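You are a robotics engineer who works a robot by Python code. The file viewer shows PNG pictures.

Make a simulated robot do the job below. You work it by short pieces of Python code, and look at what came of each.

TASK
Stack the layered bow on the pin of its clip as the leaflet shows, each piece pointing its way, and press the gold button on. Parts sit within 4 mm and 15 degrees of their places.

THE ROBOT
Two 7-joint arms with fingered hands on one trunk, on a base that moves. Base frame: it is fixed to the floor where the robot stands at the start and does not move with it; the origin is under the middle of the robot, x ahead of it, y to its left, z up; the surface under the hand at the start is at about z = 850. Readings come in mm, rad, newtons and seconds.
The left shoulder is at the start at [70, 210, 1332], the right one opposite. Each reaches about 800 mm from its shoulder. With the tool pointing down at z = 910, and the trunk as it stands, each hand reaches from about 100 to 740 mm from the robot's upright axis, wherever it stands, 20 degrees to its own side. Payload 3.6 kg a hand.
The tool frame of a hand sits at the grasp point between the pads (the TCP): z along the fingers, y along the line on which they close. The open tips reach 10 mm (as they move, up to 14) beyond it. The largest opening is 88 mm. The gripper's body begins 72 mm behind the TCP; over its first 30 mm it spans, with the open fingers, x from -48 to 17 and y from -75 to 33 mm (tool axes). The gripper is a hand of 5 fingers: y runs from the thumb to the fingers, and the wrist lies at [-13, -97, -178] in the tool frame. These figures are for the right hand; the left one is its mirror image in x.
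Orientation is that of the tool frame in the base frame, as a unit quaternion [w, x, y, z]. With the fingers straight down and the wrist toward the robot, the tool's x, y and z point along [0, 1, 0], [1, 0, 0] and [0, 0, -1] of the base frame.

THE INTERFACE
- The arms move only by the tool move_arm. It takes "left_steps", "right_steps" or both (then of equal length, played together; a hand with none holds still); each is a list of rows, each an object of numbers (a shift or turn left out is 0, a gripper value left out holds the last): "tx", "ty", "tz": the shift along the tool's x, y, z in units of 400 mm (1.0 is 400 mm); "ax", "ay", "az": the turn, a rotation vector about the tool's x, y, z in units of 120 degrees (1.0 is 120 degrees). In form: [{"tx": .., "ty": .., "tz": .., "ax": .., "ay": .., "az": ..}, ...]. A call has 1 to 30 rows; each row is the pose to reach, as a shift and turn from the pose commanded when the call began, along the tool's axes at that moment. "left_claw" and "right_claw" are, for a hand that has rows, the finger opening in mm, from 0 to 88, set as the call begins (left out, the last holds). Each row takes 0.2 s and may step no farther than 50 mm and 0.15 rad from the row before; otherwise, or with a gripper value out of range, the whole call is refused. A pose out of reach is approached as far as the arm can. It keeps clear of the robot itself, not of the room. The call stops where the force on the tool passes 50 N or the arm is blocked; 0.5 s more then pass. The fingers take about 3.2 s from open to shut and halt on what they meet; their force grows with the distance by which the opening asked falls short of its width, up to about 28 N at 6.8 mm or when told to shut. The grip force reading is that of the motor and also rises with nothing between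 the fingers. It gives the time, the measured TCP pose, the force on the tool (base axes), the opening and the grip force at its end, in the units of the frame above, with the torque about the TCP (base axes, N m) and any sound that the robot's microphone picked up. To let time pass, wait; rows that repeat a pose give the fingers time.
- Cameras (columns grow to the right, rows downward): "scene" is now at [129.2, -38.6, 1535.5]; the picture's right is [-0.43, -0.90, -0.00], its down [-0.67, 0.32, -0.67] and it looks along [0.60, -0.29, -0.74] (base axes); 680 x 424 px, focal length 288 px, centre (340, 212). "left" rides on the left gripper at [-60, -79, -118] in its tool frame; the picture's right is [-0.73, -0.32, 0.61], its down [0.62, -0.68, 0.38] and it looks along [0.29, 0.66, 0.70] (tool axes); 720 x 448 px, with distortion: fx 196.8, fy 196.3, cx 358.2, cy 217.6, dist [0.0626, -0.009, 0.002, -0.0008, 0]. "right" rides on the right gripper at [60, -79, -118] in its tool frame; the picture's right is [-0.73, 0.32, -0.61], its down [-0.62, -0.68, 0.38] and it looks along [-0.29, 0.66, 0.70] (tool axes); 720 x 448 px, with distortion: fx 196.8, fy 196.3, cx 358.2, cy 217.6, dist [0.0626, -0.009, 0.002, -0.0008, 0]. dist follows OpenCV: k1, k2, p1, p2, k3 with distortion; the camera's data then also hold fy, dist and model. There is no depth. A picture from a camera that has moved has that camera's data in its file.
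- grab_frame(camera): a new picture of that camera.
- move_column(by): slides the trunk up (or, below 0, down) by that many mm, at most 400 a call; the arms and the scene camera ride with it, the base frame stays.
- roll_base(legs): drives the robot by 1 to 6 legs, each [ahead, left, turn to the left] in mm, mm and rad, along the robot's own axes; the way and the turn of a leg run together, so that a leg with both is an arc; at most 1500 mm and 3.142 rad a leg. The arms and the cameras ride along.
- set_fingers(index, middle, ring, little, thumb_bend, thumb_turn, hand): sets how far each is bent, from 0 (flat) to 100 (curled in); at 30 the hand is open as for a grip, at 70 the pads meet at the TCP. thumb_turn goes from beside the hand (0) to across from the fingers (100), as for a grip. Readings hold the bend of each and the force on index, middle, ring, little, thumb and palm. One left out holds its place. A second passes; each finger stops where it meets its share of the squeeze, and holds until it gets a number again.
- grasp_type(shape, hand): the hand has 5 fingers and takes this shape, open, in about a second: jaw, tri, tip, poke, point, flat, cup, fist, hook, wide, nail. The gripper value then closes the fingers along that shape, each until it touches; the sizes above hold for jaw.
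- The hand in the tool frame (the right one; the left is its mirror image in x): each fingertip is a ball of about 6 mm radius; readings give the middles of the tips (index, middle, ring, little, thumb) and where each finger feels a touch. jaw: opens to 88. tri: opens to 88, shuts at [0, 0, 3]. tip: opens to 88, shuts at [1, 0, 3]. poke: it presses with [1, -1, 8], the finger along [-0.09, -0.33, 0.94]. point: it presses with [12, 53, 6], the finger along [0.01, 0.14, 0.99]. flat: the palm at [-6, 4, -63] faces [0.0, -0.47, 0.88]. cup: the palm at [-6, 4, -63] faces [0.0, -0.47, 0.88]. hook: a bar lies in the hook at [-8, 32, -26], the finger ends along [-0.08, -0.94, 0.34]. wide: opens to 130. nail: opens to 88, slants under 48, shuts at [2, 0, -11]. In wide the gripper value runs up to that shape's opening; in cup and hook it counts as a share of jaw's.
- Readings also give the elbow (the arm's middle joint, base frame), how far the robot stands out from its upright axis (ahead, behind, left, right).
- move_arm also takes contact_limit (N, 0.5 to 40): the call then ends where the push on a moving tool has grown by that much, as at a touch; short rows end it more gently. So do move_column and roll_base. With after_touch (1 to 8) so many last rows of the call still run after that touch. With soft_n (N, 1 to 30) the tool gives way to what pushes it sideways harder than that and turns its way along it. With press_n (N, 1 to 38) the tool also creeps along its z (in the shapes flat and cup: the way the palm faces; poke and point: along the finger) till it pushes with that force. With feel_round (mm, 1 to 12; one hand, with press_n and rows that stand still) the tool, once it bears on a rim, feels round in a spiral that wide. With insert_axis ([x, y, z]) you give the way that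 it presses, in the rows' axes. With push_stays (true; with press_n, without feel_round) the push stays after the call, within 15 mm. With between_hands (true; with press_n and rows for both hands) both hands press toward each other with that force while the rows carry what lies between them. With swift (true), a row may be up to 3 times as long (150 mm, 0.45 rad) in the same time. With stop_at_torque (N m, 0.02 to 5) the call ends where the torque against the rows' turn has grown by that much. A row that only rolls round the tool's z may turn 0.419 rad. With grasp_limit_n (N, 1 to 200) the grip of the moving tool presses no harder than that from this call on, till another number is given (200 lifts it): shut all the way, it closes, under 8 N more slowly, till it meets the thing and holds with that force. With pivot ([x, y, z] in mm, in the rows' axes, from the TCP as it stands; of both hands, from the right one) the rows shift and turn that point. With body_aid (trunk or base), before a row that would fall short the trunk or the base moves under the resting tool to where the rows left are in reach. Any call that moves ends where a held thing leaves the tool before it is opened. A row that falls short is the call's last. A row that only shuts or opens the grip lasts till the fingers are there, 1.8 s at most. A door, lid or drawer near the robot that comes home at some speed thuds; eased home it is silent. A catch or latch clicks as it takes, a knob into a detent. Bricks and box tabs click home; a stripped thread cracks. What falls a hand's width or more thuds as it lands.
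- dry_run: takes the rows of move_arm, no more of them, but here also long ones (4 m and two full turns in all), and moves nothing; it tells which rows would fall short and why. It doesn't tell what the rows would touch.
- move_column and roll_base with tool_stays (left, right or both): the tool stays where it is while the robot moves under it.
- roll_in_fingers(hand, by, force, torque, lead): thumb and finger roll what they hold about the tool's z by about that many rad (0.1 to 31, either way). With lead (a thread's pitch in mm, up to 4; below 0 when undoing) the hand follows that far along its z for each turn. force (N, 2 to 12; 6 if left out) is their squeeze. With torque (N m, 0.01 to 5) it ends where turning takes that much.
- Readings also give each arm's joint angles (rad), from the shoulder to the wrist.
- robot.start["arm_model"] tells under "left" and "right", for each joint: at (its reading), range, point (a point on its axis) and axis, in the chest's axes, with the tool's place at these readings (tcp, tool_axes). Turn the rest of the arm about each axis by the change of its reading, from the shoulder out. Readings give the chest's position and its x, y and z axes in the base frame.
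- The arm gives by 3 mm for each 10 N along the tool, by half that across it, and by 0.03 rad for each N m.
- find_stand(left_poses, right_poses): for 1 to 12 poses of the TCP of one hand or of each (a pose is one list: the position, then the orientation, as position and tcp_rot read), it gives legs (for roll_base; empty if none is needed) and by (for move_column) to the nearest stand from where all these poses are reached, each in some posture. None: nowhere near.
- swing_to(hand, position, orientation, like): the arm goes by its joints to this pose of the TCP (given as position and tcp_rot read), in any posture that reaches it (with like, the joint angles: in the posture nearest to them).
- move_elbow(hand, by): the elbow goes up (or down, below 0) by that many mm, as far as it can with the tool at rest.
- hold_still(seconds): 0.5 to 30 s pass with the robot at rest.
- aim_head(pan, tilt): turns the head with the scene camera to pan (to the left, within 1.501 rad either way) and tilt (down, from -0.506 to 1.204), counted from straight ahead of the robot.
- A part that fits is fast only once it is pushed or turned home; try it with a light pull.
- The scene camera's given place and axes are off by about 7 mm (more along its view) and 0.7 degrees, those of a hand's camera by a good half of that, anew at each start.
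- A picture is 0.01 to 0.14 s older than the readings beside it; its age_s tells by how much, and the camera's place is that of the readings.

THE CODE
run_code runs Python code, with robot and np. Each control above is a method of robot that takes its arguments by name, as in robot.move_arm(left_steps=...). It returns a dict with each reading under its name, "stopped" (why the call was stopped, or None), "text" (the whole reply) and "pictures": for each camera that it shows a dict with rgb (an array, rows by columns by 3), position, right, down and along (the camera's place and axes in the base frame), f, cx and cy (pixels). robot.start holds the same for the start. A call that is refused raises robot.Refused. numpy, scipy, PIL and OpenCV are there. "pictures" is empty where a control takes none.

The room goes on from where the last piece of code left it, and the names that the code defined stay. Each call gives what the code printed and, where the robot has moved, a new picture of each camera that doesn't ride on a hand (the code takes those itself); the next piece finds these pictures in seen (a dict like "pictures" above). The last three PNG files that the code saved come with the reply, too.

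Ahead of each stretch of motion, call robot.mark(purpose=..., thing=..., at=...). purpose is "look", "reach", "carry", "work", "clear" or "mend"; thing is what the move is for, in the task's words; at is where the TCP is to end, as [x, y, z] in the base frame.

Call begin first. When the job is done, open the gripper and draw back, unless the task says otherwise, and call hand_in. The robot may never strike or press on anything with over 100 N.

Request:
begin()

```text
The code runs in /workdir/runs/start0.
clock: 0.0
left_position: [571.2, 122.5, 984.0]
left_tcp_rot: [-0.002, 0.707, 0.707, 0.0]
left_wrist_force: [0.2, 0.2, -0.8]
left_wrist_torque: [-0.02, -0.02, -0.02]
left_gripper_width: 87.4
left_grip_force: 0.0
left_shape: jaw
left_bend: [30.0, 30.0, 30.0, 30.0, 30.0, 97.0]
left_finger forces: [0.0, 0.1, 0.0, 0.1, 0.1, 0.1]
left_fingertips: [[-4.6, 48.9, 1.7], [8.5, 49.9, 3.1], [23.7, 49.7, -0.1], [35.9, 47.4, -16.0], [0.5, -50.0, 0.8]]
left_joint angles: [0.365, -0.035, -0.201, 1.676, -0.089, -1.407, 0.199]
left_elbow: [203.7, 196.4, 1056.6]
right_position: [447.1, -351.6, 1154.8]
right_tcp_rot: [-0.001, 0.707, 0.707, 0.001]
right_wrist_force: [-0.5, 0.3, 0.2]
right_wrist_torque: [0.0, -0.02, -0.02]
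right_gripper_width: 87.7
right_grip_force: 0.1
right_shape: jaw
right_bend: [30.0, 30.0, 30.0, 30.0, 30.0, 97.0]
right_finger forces: [0.0, 0.1, 0.0, 0.0, 0.0, 0.1]
right_fingertips: [[5.1, 49.1, 2.0], [-9.2, 50.3, 2.8], [-22.6, 50.3, 0.1], [-36.1, 47.8, -15.2], [0.2, -49.5, 0.4]]
right_joint angles: [-0.016, 1.637, -0.019, 2.225, 1.155, -1.011, 0.798]
right_elbow: [100.2, -518.1, 1351.4]
trunk travel left (down, up): [-868.0, 72.0]
robot x, y, heading: [2.5, 1.2, -0.002]
stands out: [636.0, 267.0, 267.0, 586.0]
chest position: [3.3, -1.3, 1333.3]
chest axes: [[1.0, 0.0, -0.0021], [0.0, 1.0, 0.0014], [0.0021, -0.0014, 1.0]]
head pan, tilt: [-0.447, 0.838]
at 0 s; pictures: scene
```

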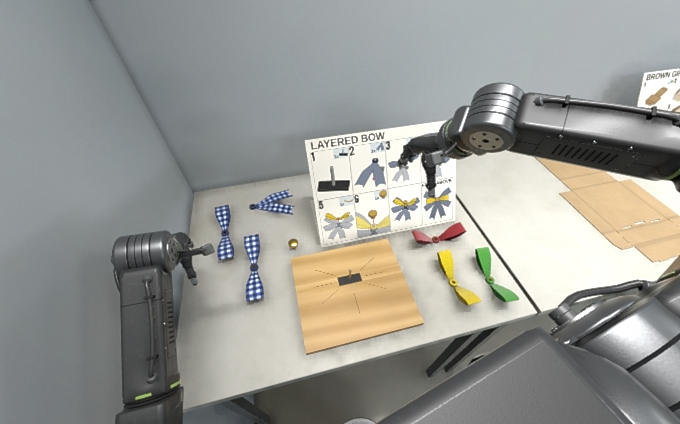

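```python
from PIL import Image
import cv2, json
print(robot.start.keys())
print(robot.start['arm_model'])
def grab(cam):
    r=robot.grab_frame(camera=cam)
    return r['pictures'][cam]
def save(p,name,box=None,s=1):
    a=p['rgb'] if isinstance(p,dict) else p
    im=Image.fromarray(np.asarray(a).astype(np.uint8))
    if box: im=im.crop(box)
    if s!=1: im=im.resize((int(im.width*s),int(im.height*s)),Image.LANCZOS)
    im.save(name)
S0=grab('scene');L0=grab('left');R0=grab('right')
print({k:v for k,v in S0.items() if k!='rgb'})
print({k:v for k,v in R0.items() if k!='rgb'})
save(S0,'s0.png',(295,115,465,255),7)
save(L0,'l0.png',None,2);save(R0,'r0.png',None,2)
```

```text
dict_keys(['stopped', 'text', 'clock', 'left_position', 'left_tcp_rot', 'left_wrist_force', 'left_wrist_torque', 'left_gripper_width', 'left_grip_force', 'left_shape', 'left_bend', 'left_finger forces', 'left_fingertips', 'left_joint angles', 'left_elbow', 'right_position', 'right_tcp_rot', 'right_wrist_force', 'right_wrist_torque', 'right_gripper_width', 'right_grip_force', 'right_shape', 'right_bend', 'right_finger forces', 'right_fingertips', 'right_joint angles', 'right_elbow', 'trunk travel left (down, up)', 'robot x, y, heading', 'stands out', 'chest position', 'chest axes', 'head pan, tilt', 'pictures', 'arm_model'])
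{'left': {'at': [0.36477, -0.03491, -0.20036, 1.67621, -0.08936, -1.40691, 0.19827], 'range': [[-1.15192, 2.96706], [-0.40143, 2.56563], [-2.56563, 2.56563], [0.03491, 2.51327], [-2.86234, 2.86234], [-1.41372, 1.41372], [-3.00197, 3.00197]], 'point': [[67.2, 144.2, 0.1], [67.2, 212.1, 0.0], [100.2, 208.8, -85.8], [203.7, 195.2, -275.7], [297.9, 175.5, -259.3], [470.1, 137.2, -169.3], [503.3, 137.2, -213.1]], 'axis': [[0.0, -1.0, 0.0014], [0.9334, 0.0005, 0.3587], [-0.3585, 0.0362, 0.9328], [-0.198, -0.9795, -0.0381], [-0.8695, 0.1934, -0.4546], [-0.1568, -0.9806, -0.1174], [-0.6041, 0.0012, 0.7969]], 'slides': [False, False, False, False, False, False, False], 'tcp': [567.5, 124.3, -346.8], 'tool_axes': [[-0.0001, 1.0, -0.0016], [1.0, 0.0001, 0.0028], [0.0028, -0.0016, -1.0]]}, 'right': {'at': [-0.01536, 1.63747, -0.01868, 2.22582, 1.15576, -1.01072, 0.79762], 'range': [[-1.15192, 2.96706], [-0.40143, 2.56563], [-2.56563, 2.56563], [0.03491, 2.51327], [-2.86234, 2.86234], [-1.41372, 1.41372], [-3.00197, 3.00197]], 'point': [[67.2, -140.6, 0.5], [67.2, -208.5, 0.6], [67.2, -300.3, 6.8], [96.5, -514.6, 20.5], [188.1, -481.1, 15.3], [344.9, -360.9, 2.1], [378.2, -361.0, -41.7]], 'axis': [[0.0, -1.0, 0.0014], [-0.9999, 0.0, 0.0132], [0.0009, -0.9977, 0.0679], [0.0318, 0.0679, 0.9972], [0.7921, 0.6068, -0.0666], [0.5707, -0.6973, 0.4336], [0.6044, -0.0008, -0.7967]], 'slides': [False, False, False, False, False, False, False], 'tcp': [442.4, -348.5, -175.4], 'tool_axes': [[-0.0007, 1.0, -0.0015], [1.0, 0.0007, 0.0032], [0.0032, -0.0015, -1.0]]}}
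{'position': array([ 129.2,  -38.6, 1535.5]), 'right': array([-4.326e-01, -9.016e-01, -3.000e-04]), 'down': array([-0.6714,  0.3223, -0.6673]), 'along': array([ 0.6018, -0.2885, -0.7447]), 'f': 288.2, 'cx': 340.0, 'cy': 212.0, 'age_s': 0.024}
{'position': array([ 368.1, -291.9, 1272.3]), 'right': array([ 0.3239, -0.7263,  0.6063]), 'down': array([-0.6809, -0.6238, -0.3836]), 'along': array([ 0.6569, -0.2886, -0.6966]), 'f': 196.8, 'cx': 358.2, 'cy': 217.6, 'fy': 196.3, 'dist': array([ 0.0626, -0.009 ,  0.002 , -0.0008,  0.    ]), 'model': 'radial', 'age_s': 0.042}
at 0 s; pictures: s0.png, l0.png, r0.png
```

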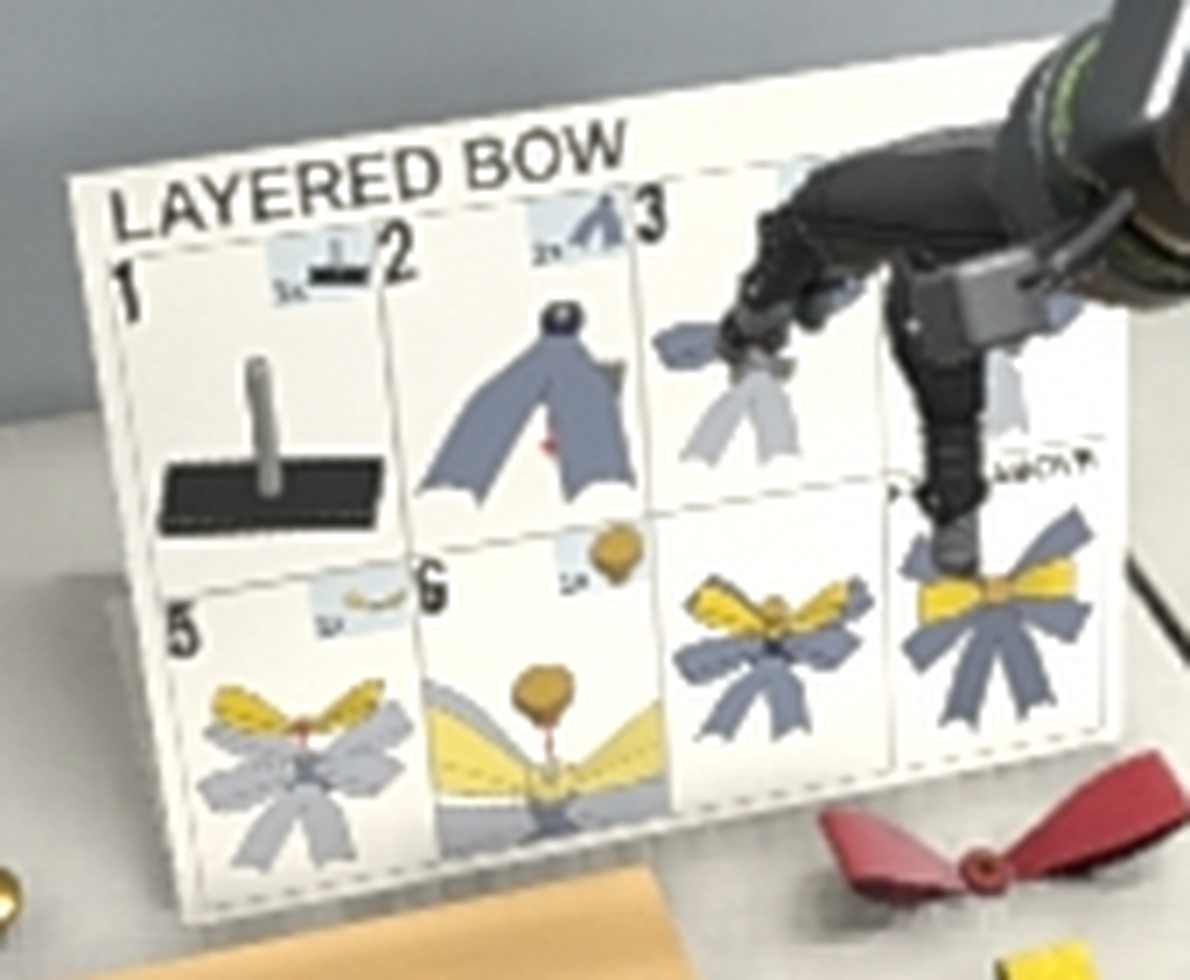

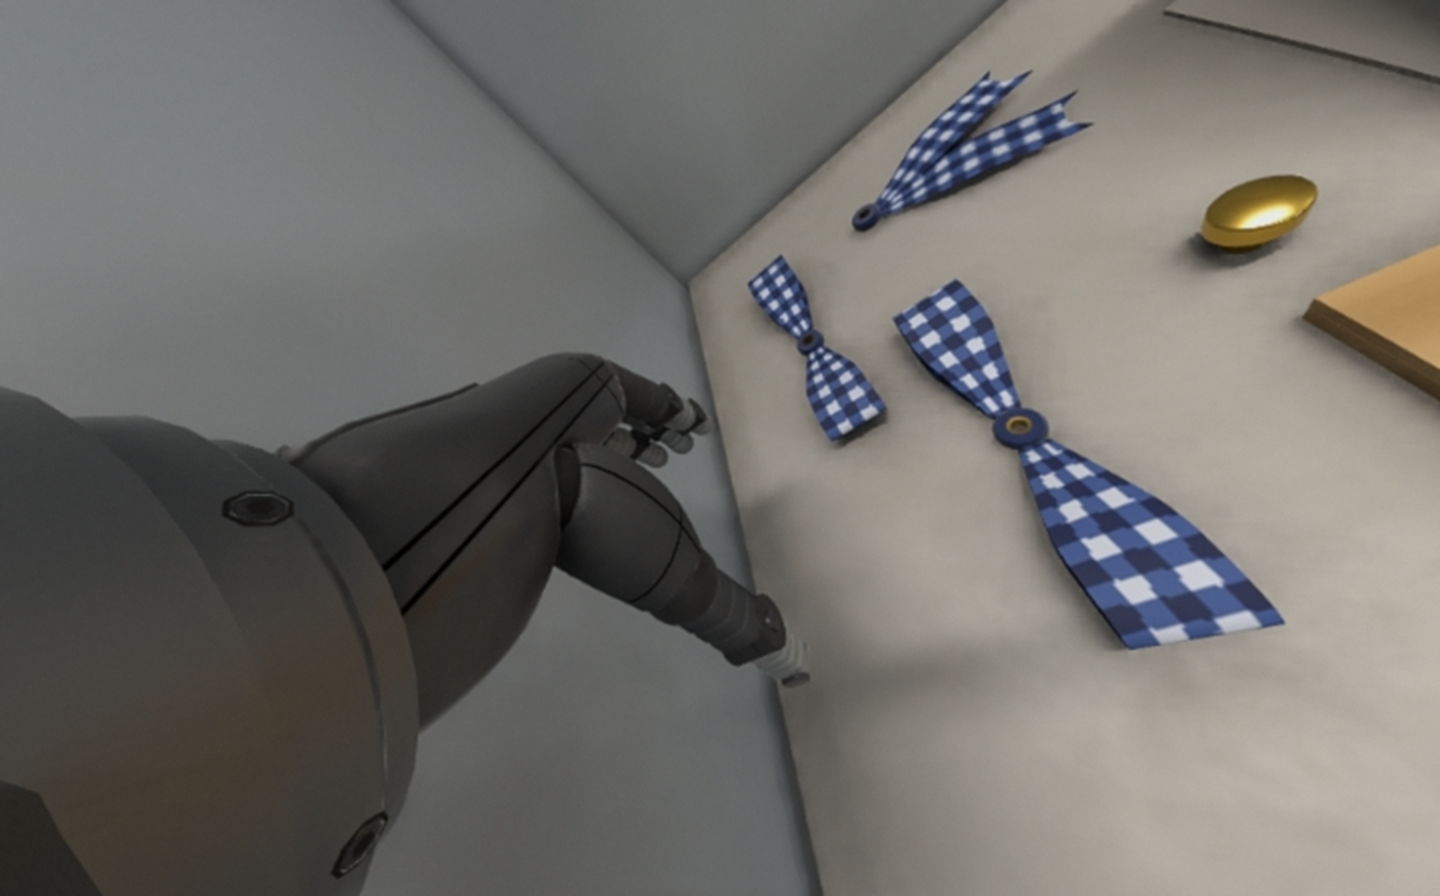

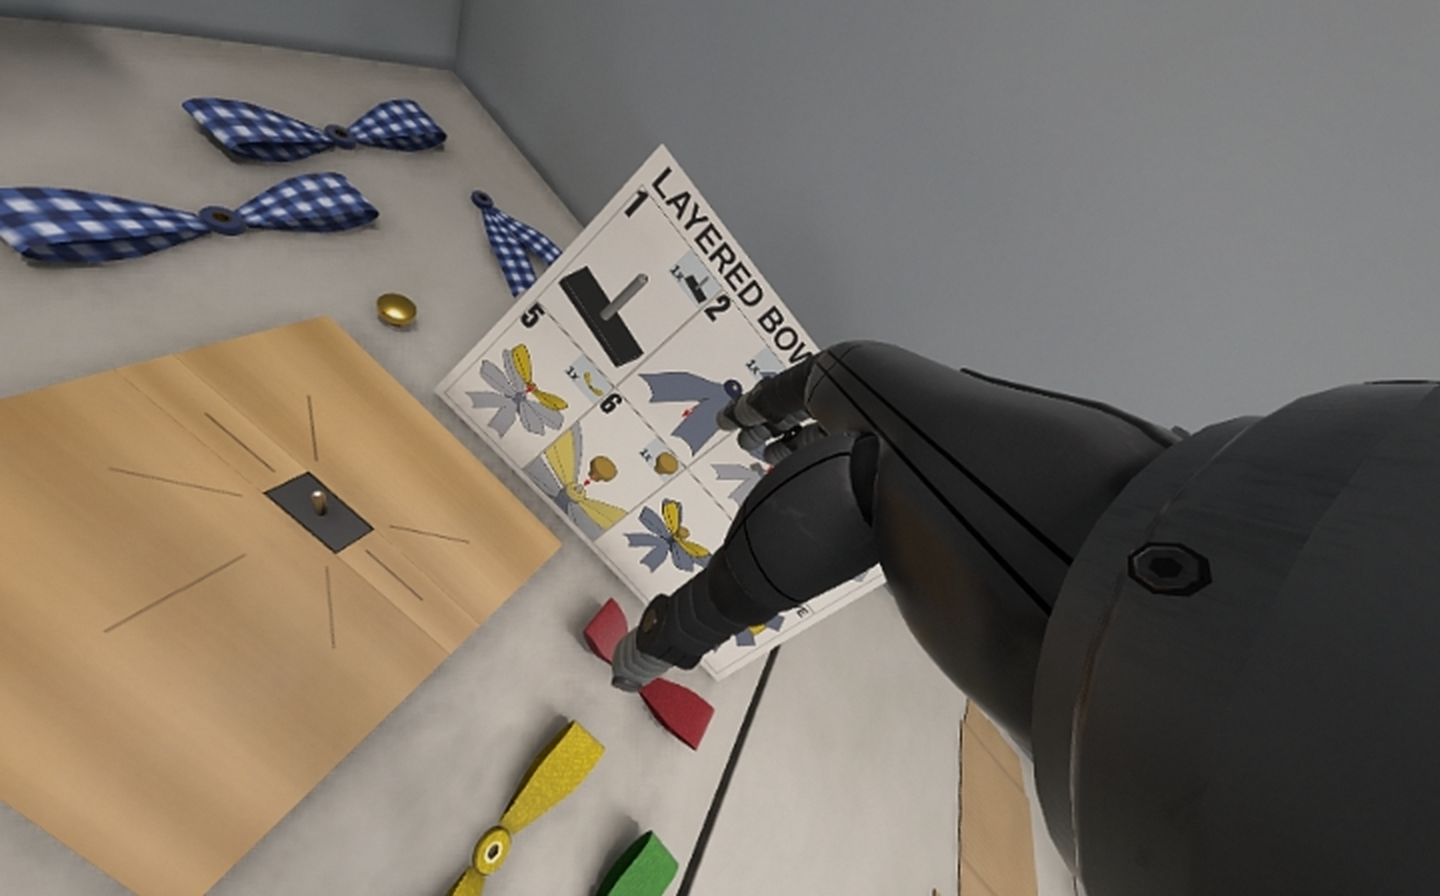

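```python
from scipy.spatial.transform import Rotation as Rot, Slerp
np.set_printoptions(precision=2,suppress=True,linewidth=160)
def grabn(cam,n=6):
    ps=[grab(cam) for _ in range(n)]
    p=dict(ps[-1]); p['rgb']=np.mean([q['rgb'].astype(np.float32) for q in ps],0)
    for k in ['position','right','down','along']: p[k]=np.mean([q[k] for q in ps],0)
    return p
def Kd(p):
    K=np.array([[p['f'],0,p['cx']],[0,p.get('fy',p['f']),p['cy']],[0,0,1.]])
    return K,np.array(p.get('dist',np.zeros(5)),float)
def Rc(p):
    R=np.array([p['right'],p['down'],p['along']],float).T
    u,_,v=np.linalg.svd(R); return u@v
def ray(p,uv):
    K,d=Kd(p)
    x=cv2.undistortPointsIter(np.array([[uv]],float),K,d,None,None,(3,100,1e-9))[0,0]
    v=Rc(p)@np.array([x[0],x[1],1]); return v/np.linalg.norm(v)
def onz(p,uv,z):
    v=ray(p,uv);o=np.array(p['position'],float); return o+v*(z-o[2])/v[2]
def proj(p,X):
    X=np.asarray(X,float);sh=X.shape[:-1]
    c=(X.reshape(-1,3)-p['position'])@Rc(p)
    K,d=Kd(p); x=c[:,0]/c[:,2];y=c[:,1]/c[:,2];r2=x*x+y*y
    k=1+d[0]*r2+d[1]*r2**2+d[4]*r2**3
    xd=x*k+2*d[2]*x*y+d[3]*(r2+2*x*x); yd=y*k+d[2]*(r2+2*y*y)+2*d[3]*x*y
    uv=np.stack([K[0,0]*xd+K[0,2],K[1,1]*yd+K[1,2]],-1)
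    uv[(c[:,2]<=0)|(r2>6.5)]=-1000
    return uv.reshape(sh+(2,))
def tri(obs):
    A=np.zeros((3,3));b=np.zeros(3)
    for p,uv in obs:
        v=ray(p,uv);M=np.eye(3)-np.outer(v,v);A+=M;b+=M@p['position']
    X=np.linalg.solve(A,b)
    return X,[np.round(proj(p,X)-uv,1) for p,uv in obs]
def ortho(p,xr,yr,z,s=2,grid=50,name=None):
    xs=np.arange(xr[1],xr[0],-1/s);ys=np.arange(yr[1],yr[0],-1/s)
    Y,X=np.meshgrid(ys,xs)
    uv=proj(p,np.stack([X,Y,np.full_like(X,z)],-1)).astype(np.float32)
    im=cv2.remap(np.asarray(p['rgb'],np.float32),uv[...,0],uv[...,1],cv2.INTER_CUBIC)
    im=np.ascontiguousarray(np.clip(im,0,255).astype(np.uint8))
    if grid:
        ov=im.copy()
        for x in range(int(np.ceil(xr[0]/grid)*grid),int(xr[1])+1,grid):
            r=int(round((xr[1]-x)*s));cv2.line(ov,(0,r),(im.shape[1],r),(255,0,0),1);cv2.putText(im,str(x),(2,r-2),0,.45,(255,0,0),1);cv2.putText(ov,str(x),(2,r-2),0,.45,(255,0,0),1)
        for y in range(int(np.ceil(yr[0]/grid)*grid),int(yr[1])+1,grid):
            c=int(round((yr[1]-y)*s));cv2.line(ov,(c,0),(c,im.shape[0]),(255,0,0),1);cv2.putText(im,str(y),(c+2,12),0,.45,(255,0,0),1);cv2.putText(ov,str(y),(c+2,12),0,.45,(255,0,0),1)
        im=cv2.addWeighted(im,.7,ov,.3,0)
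    if name: Image.fromarray(im).save(name)
    return im
S0=grabn('scene');L0=grabn('left');R0=grabn('right')
ortho(S0,(330,950),(-560,160),853,1.8,name='a.png');
ortho(R0,(330,950),(-560,160),853,1.8,name='b.png');
ortho(L0,(330,950),(-560,160),853,1.8,name='c.png');
```

```text
at 0 s; pictures: a.png, b.png, c.png
```

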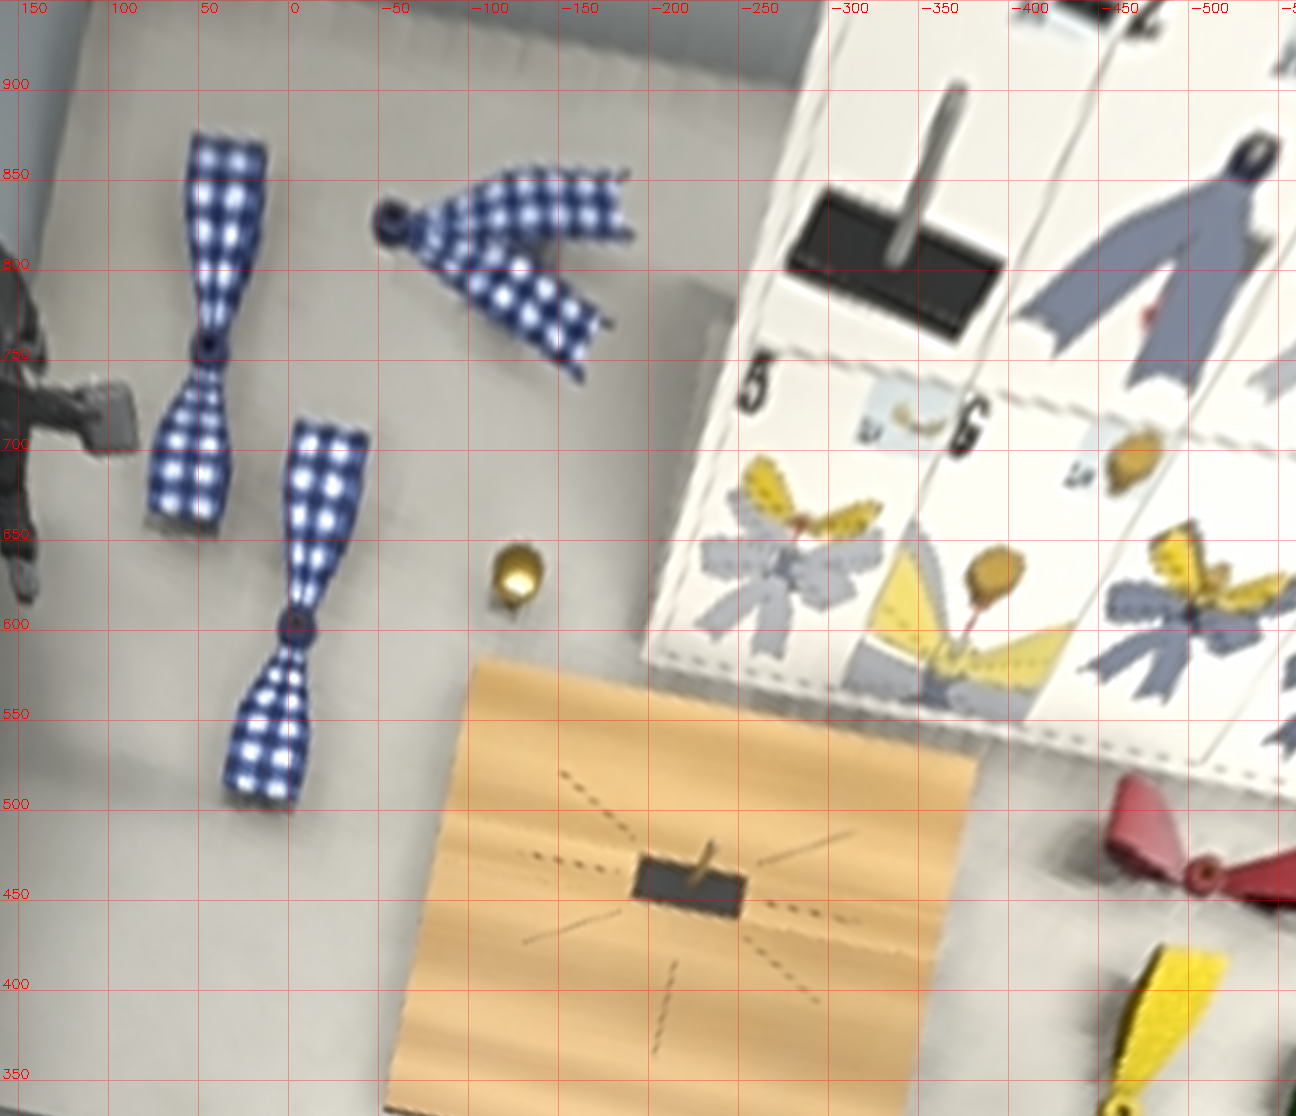

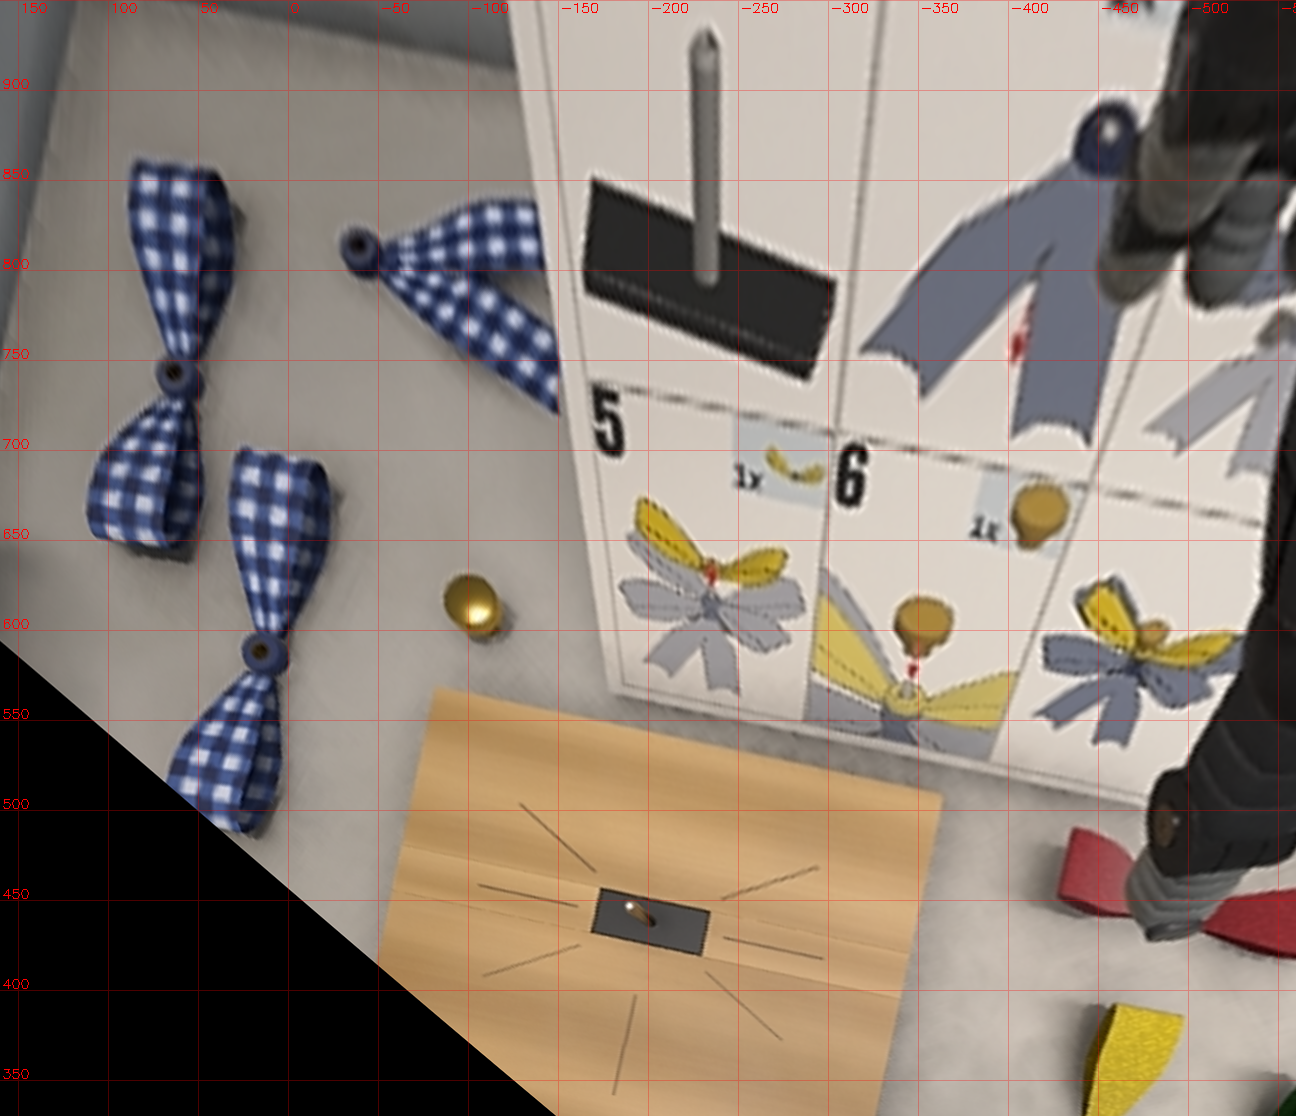

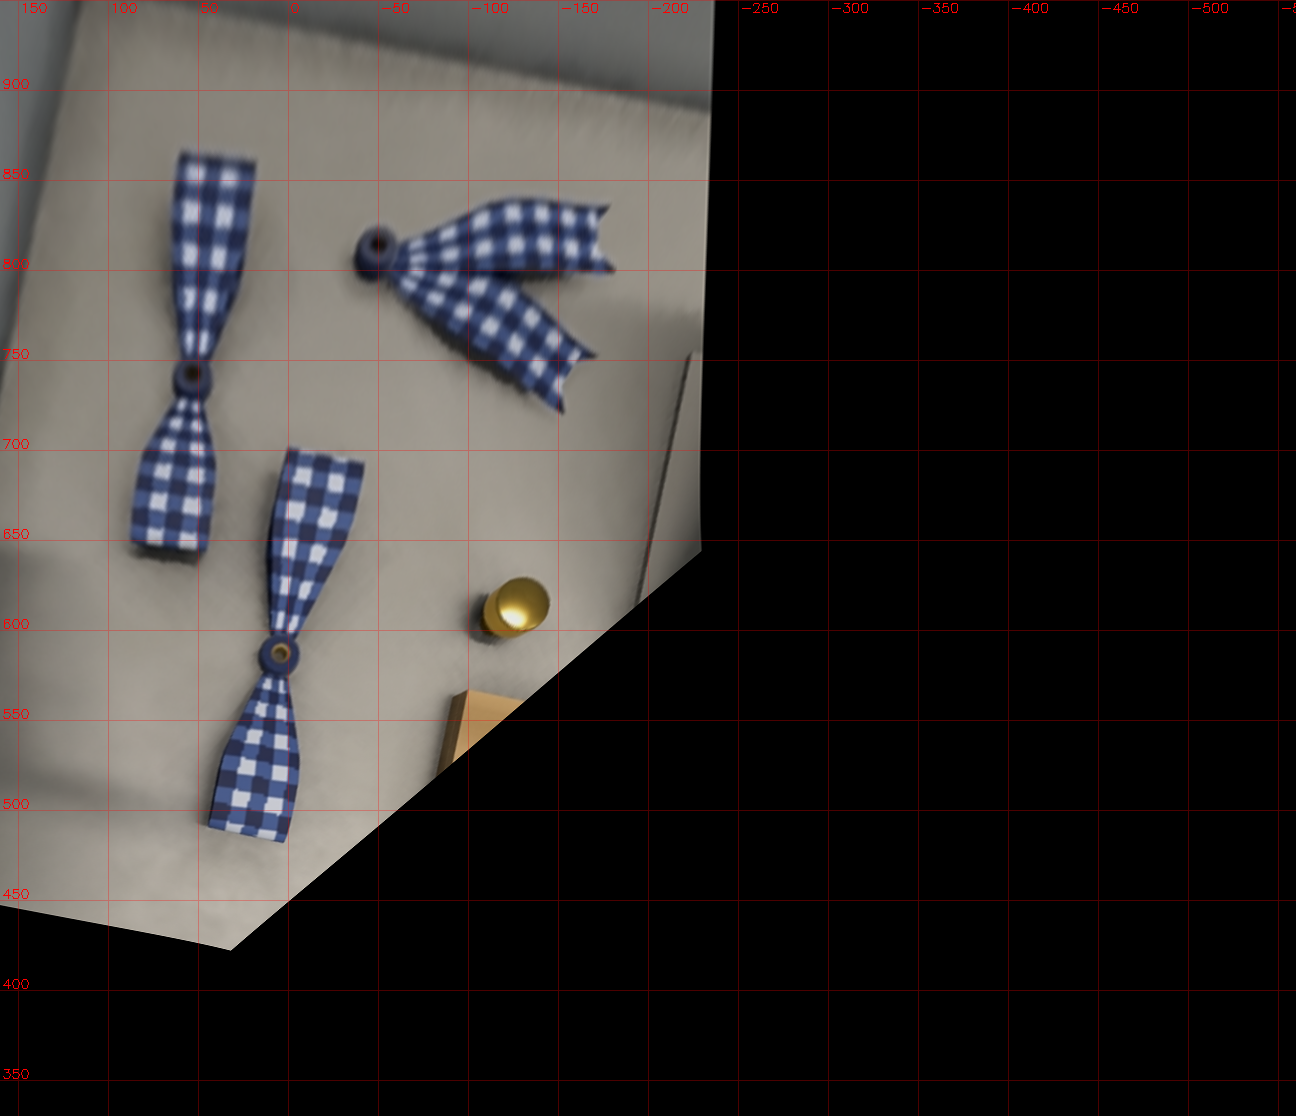

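```python
def zoom(p,box,s,name=None,step=10,marks=None,gain=1.0):
    a=np.clip(np.asarray(p['rgb'],np.float32)*gain,0,255)
    x0,y0,x1,y1=box
    W=int((x1-x0)*s);H=int((y1-y0)*s)
    M=np.array([[1/s,0,x0],[0,1/s,y0]],float)
    im=cv2.warpAffine(a,M,(W,H),flags=cv2.INTER_CUBIC|cv2.WARP_INVERSE_MAP)
    im=np.ascontiguousarray(np.clip(im,0,255).astype(np.uint8))
    if step:
        for x in range(int(np.ceil(x0/step)*step),int(x1),step):
            c=int(round((x-x0)*s));cv2.line(im,(c,0),(c,8),(255,0,0),1);cv2.putText(im,str(x),(c+1,20),0,.4,(255,0,0),1)
        for y in range(int(np.ceil(y0/step)*step),int(y1),step):
            r=int(round((y-y0)*s));cv2.line(im,(0,r),(8,r),(255,0,0),1);cv2.putText(im,str(y),(10,r+4),0,.4,(255,0,0),1)
    if marks is not None:
        for m in marks:
            cv2.circle(im,(int(round((m[0]-x0)*s)),int(round((m[1]-y0)*s))),1,(0,255,0) if len(m)<3 else m[2],-1)
    if name: Image.fromarray(im).save(name)
    return im
zoom(S0,(180,110,440,370),5,'a.png',20)
zoom(S0,(360,100,600,400),4,'b.png',20)
ortho(S0,(-100,1000),(-900,400),850,1,100,name='c.png');
```

```text
at 0 s; pictures: a.png, b.png, c.png
```

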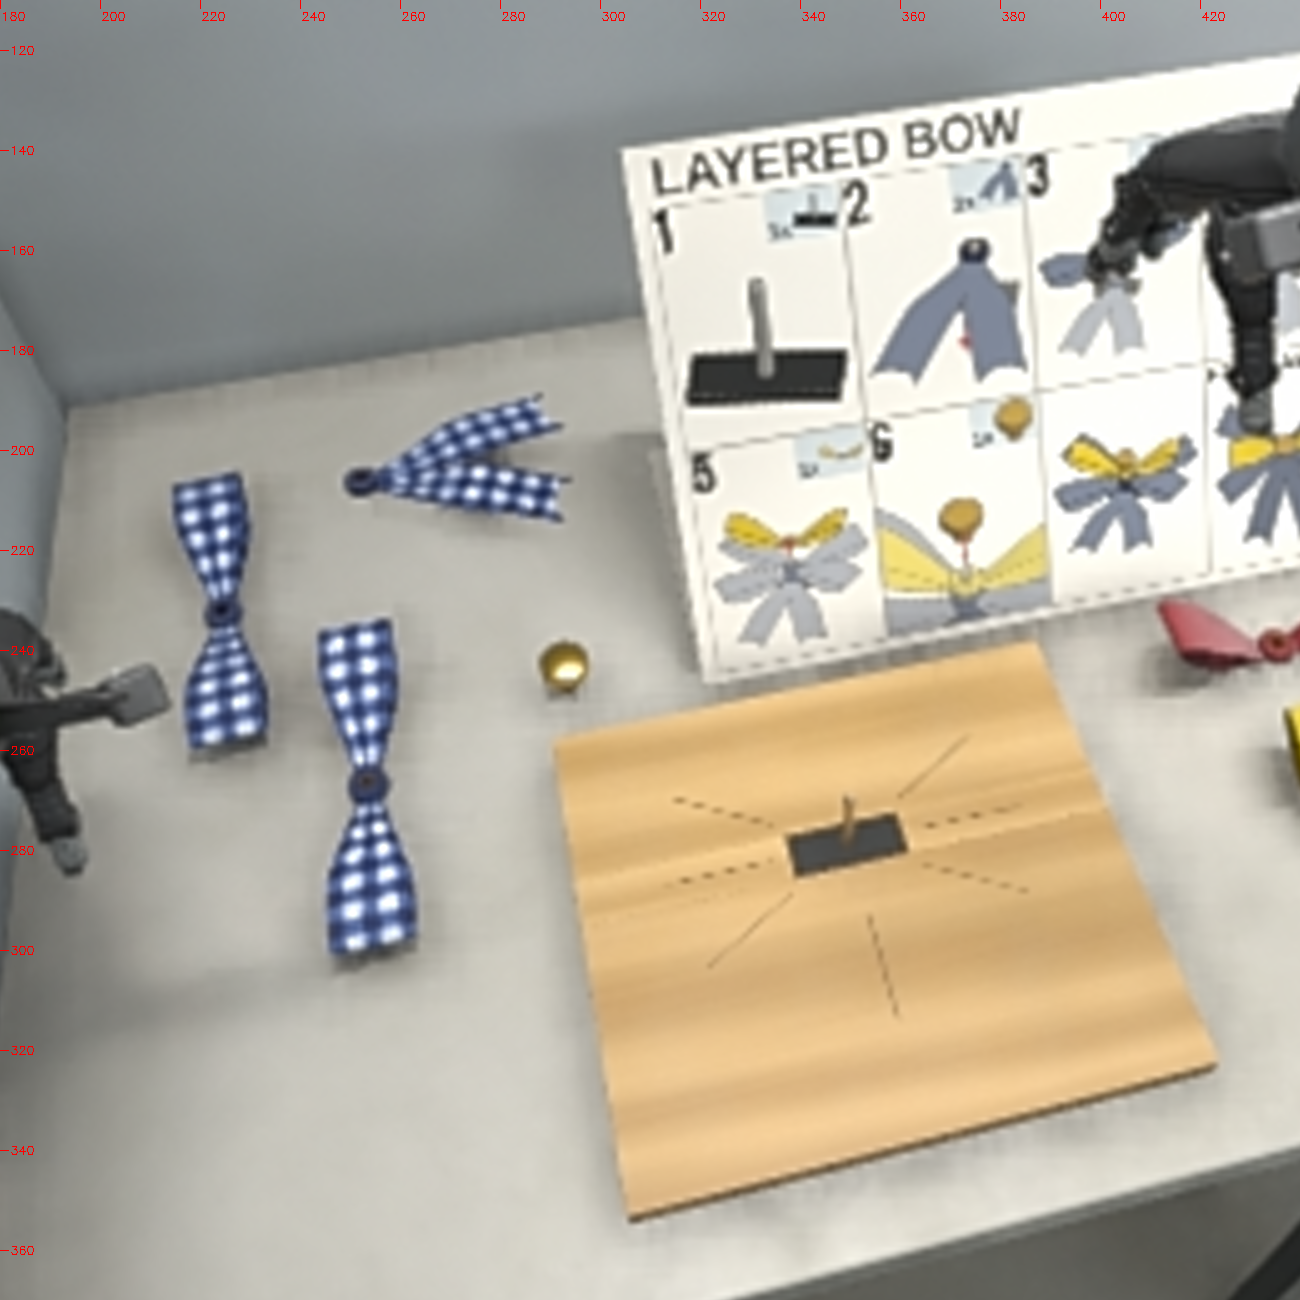

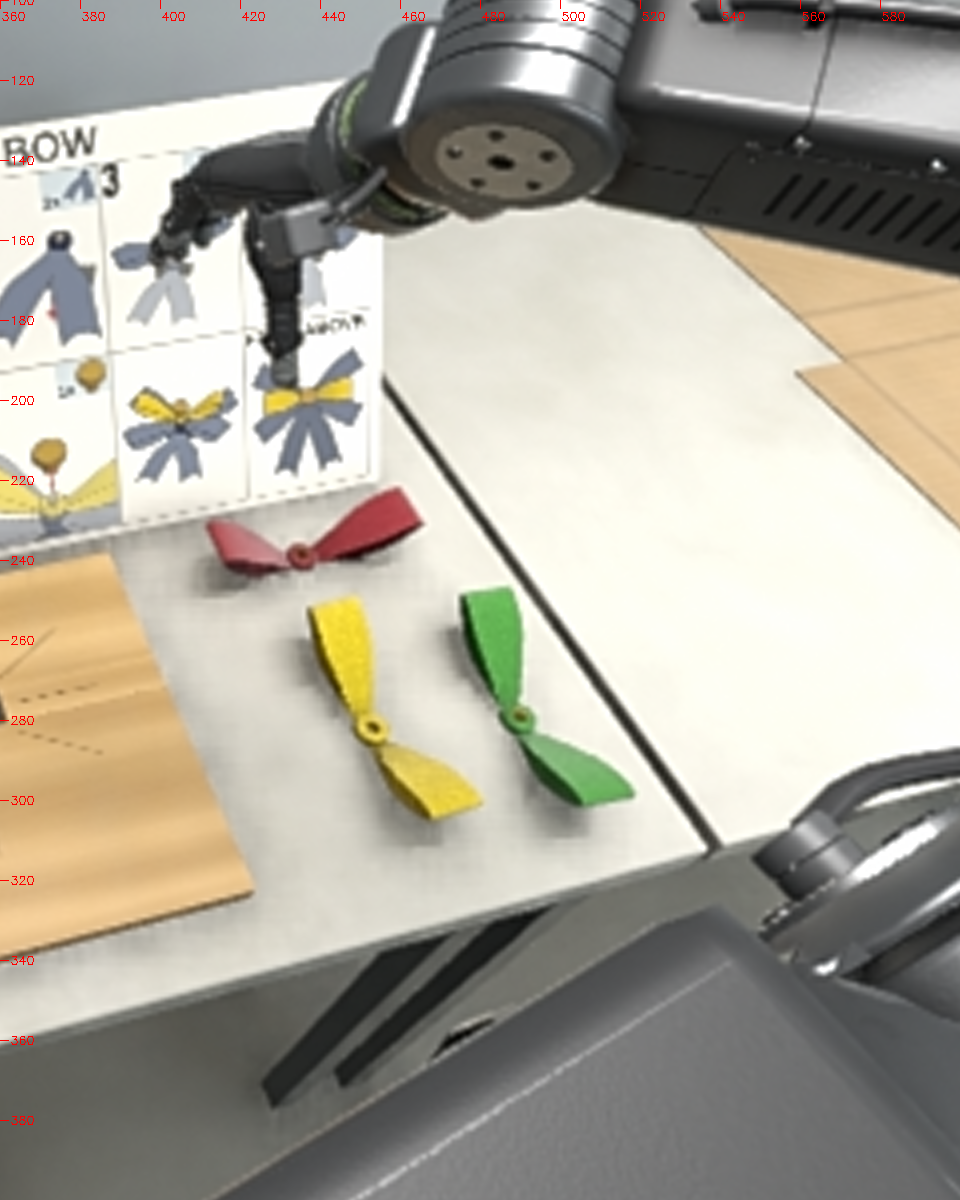

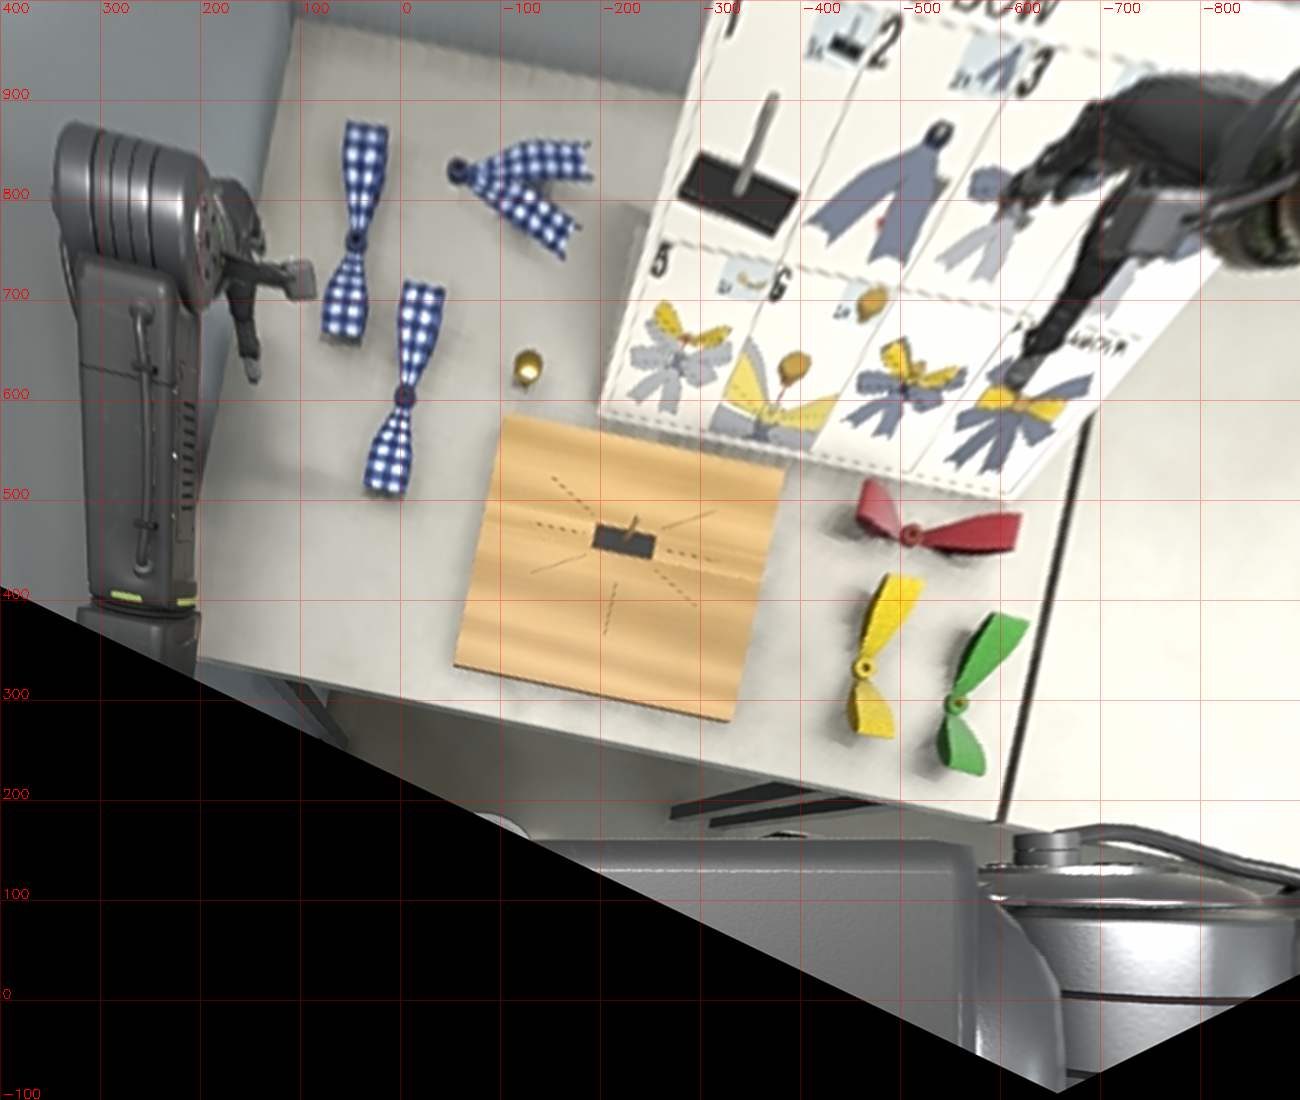

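```python
zoom(R0,(40,20,360,340),4,'a.png',20)
zoom(L0,(330,10,720,340),3.5,'b.png',20)
zoom(R0,(200,250,460,448),5,'c.png',20)
```

```text
at 0 s; pictures: a.png, b.png, c.png
```

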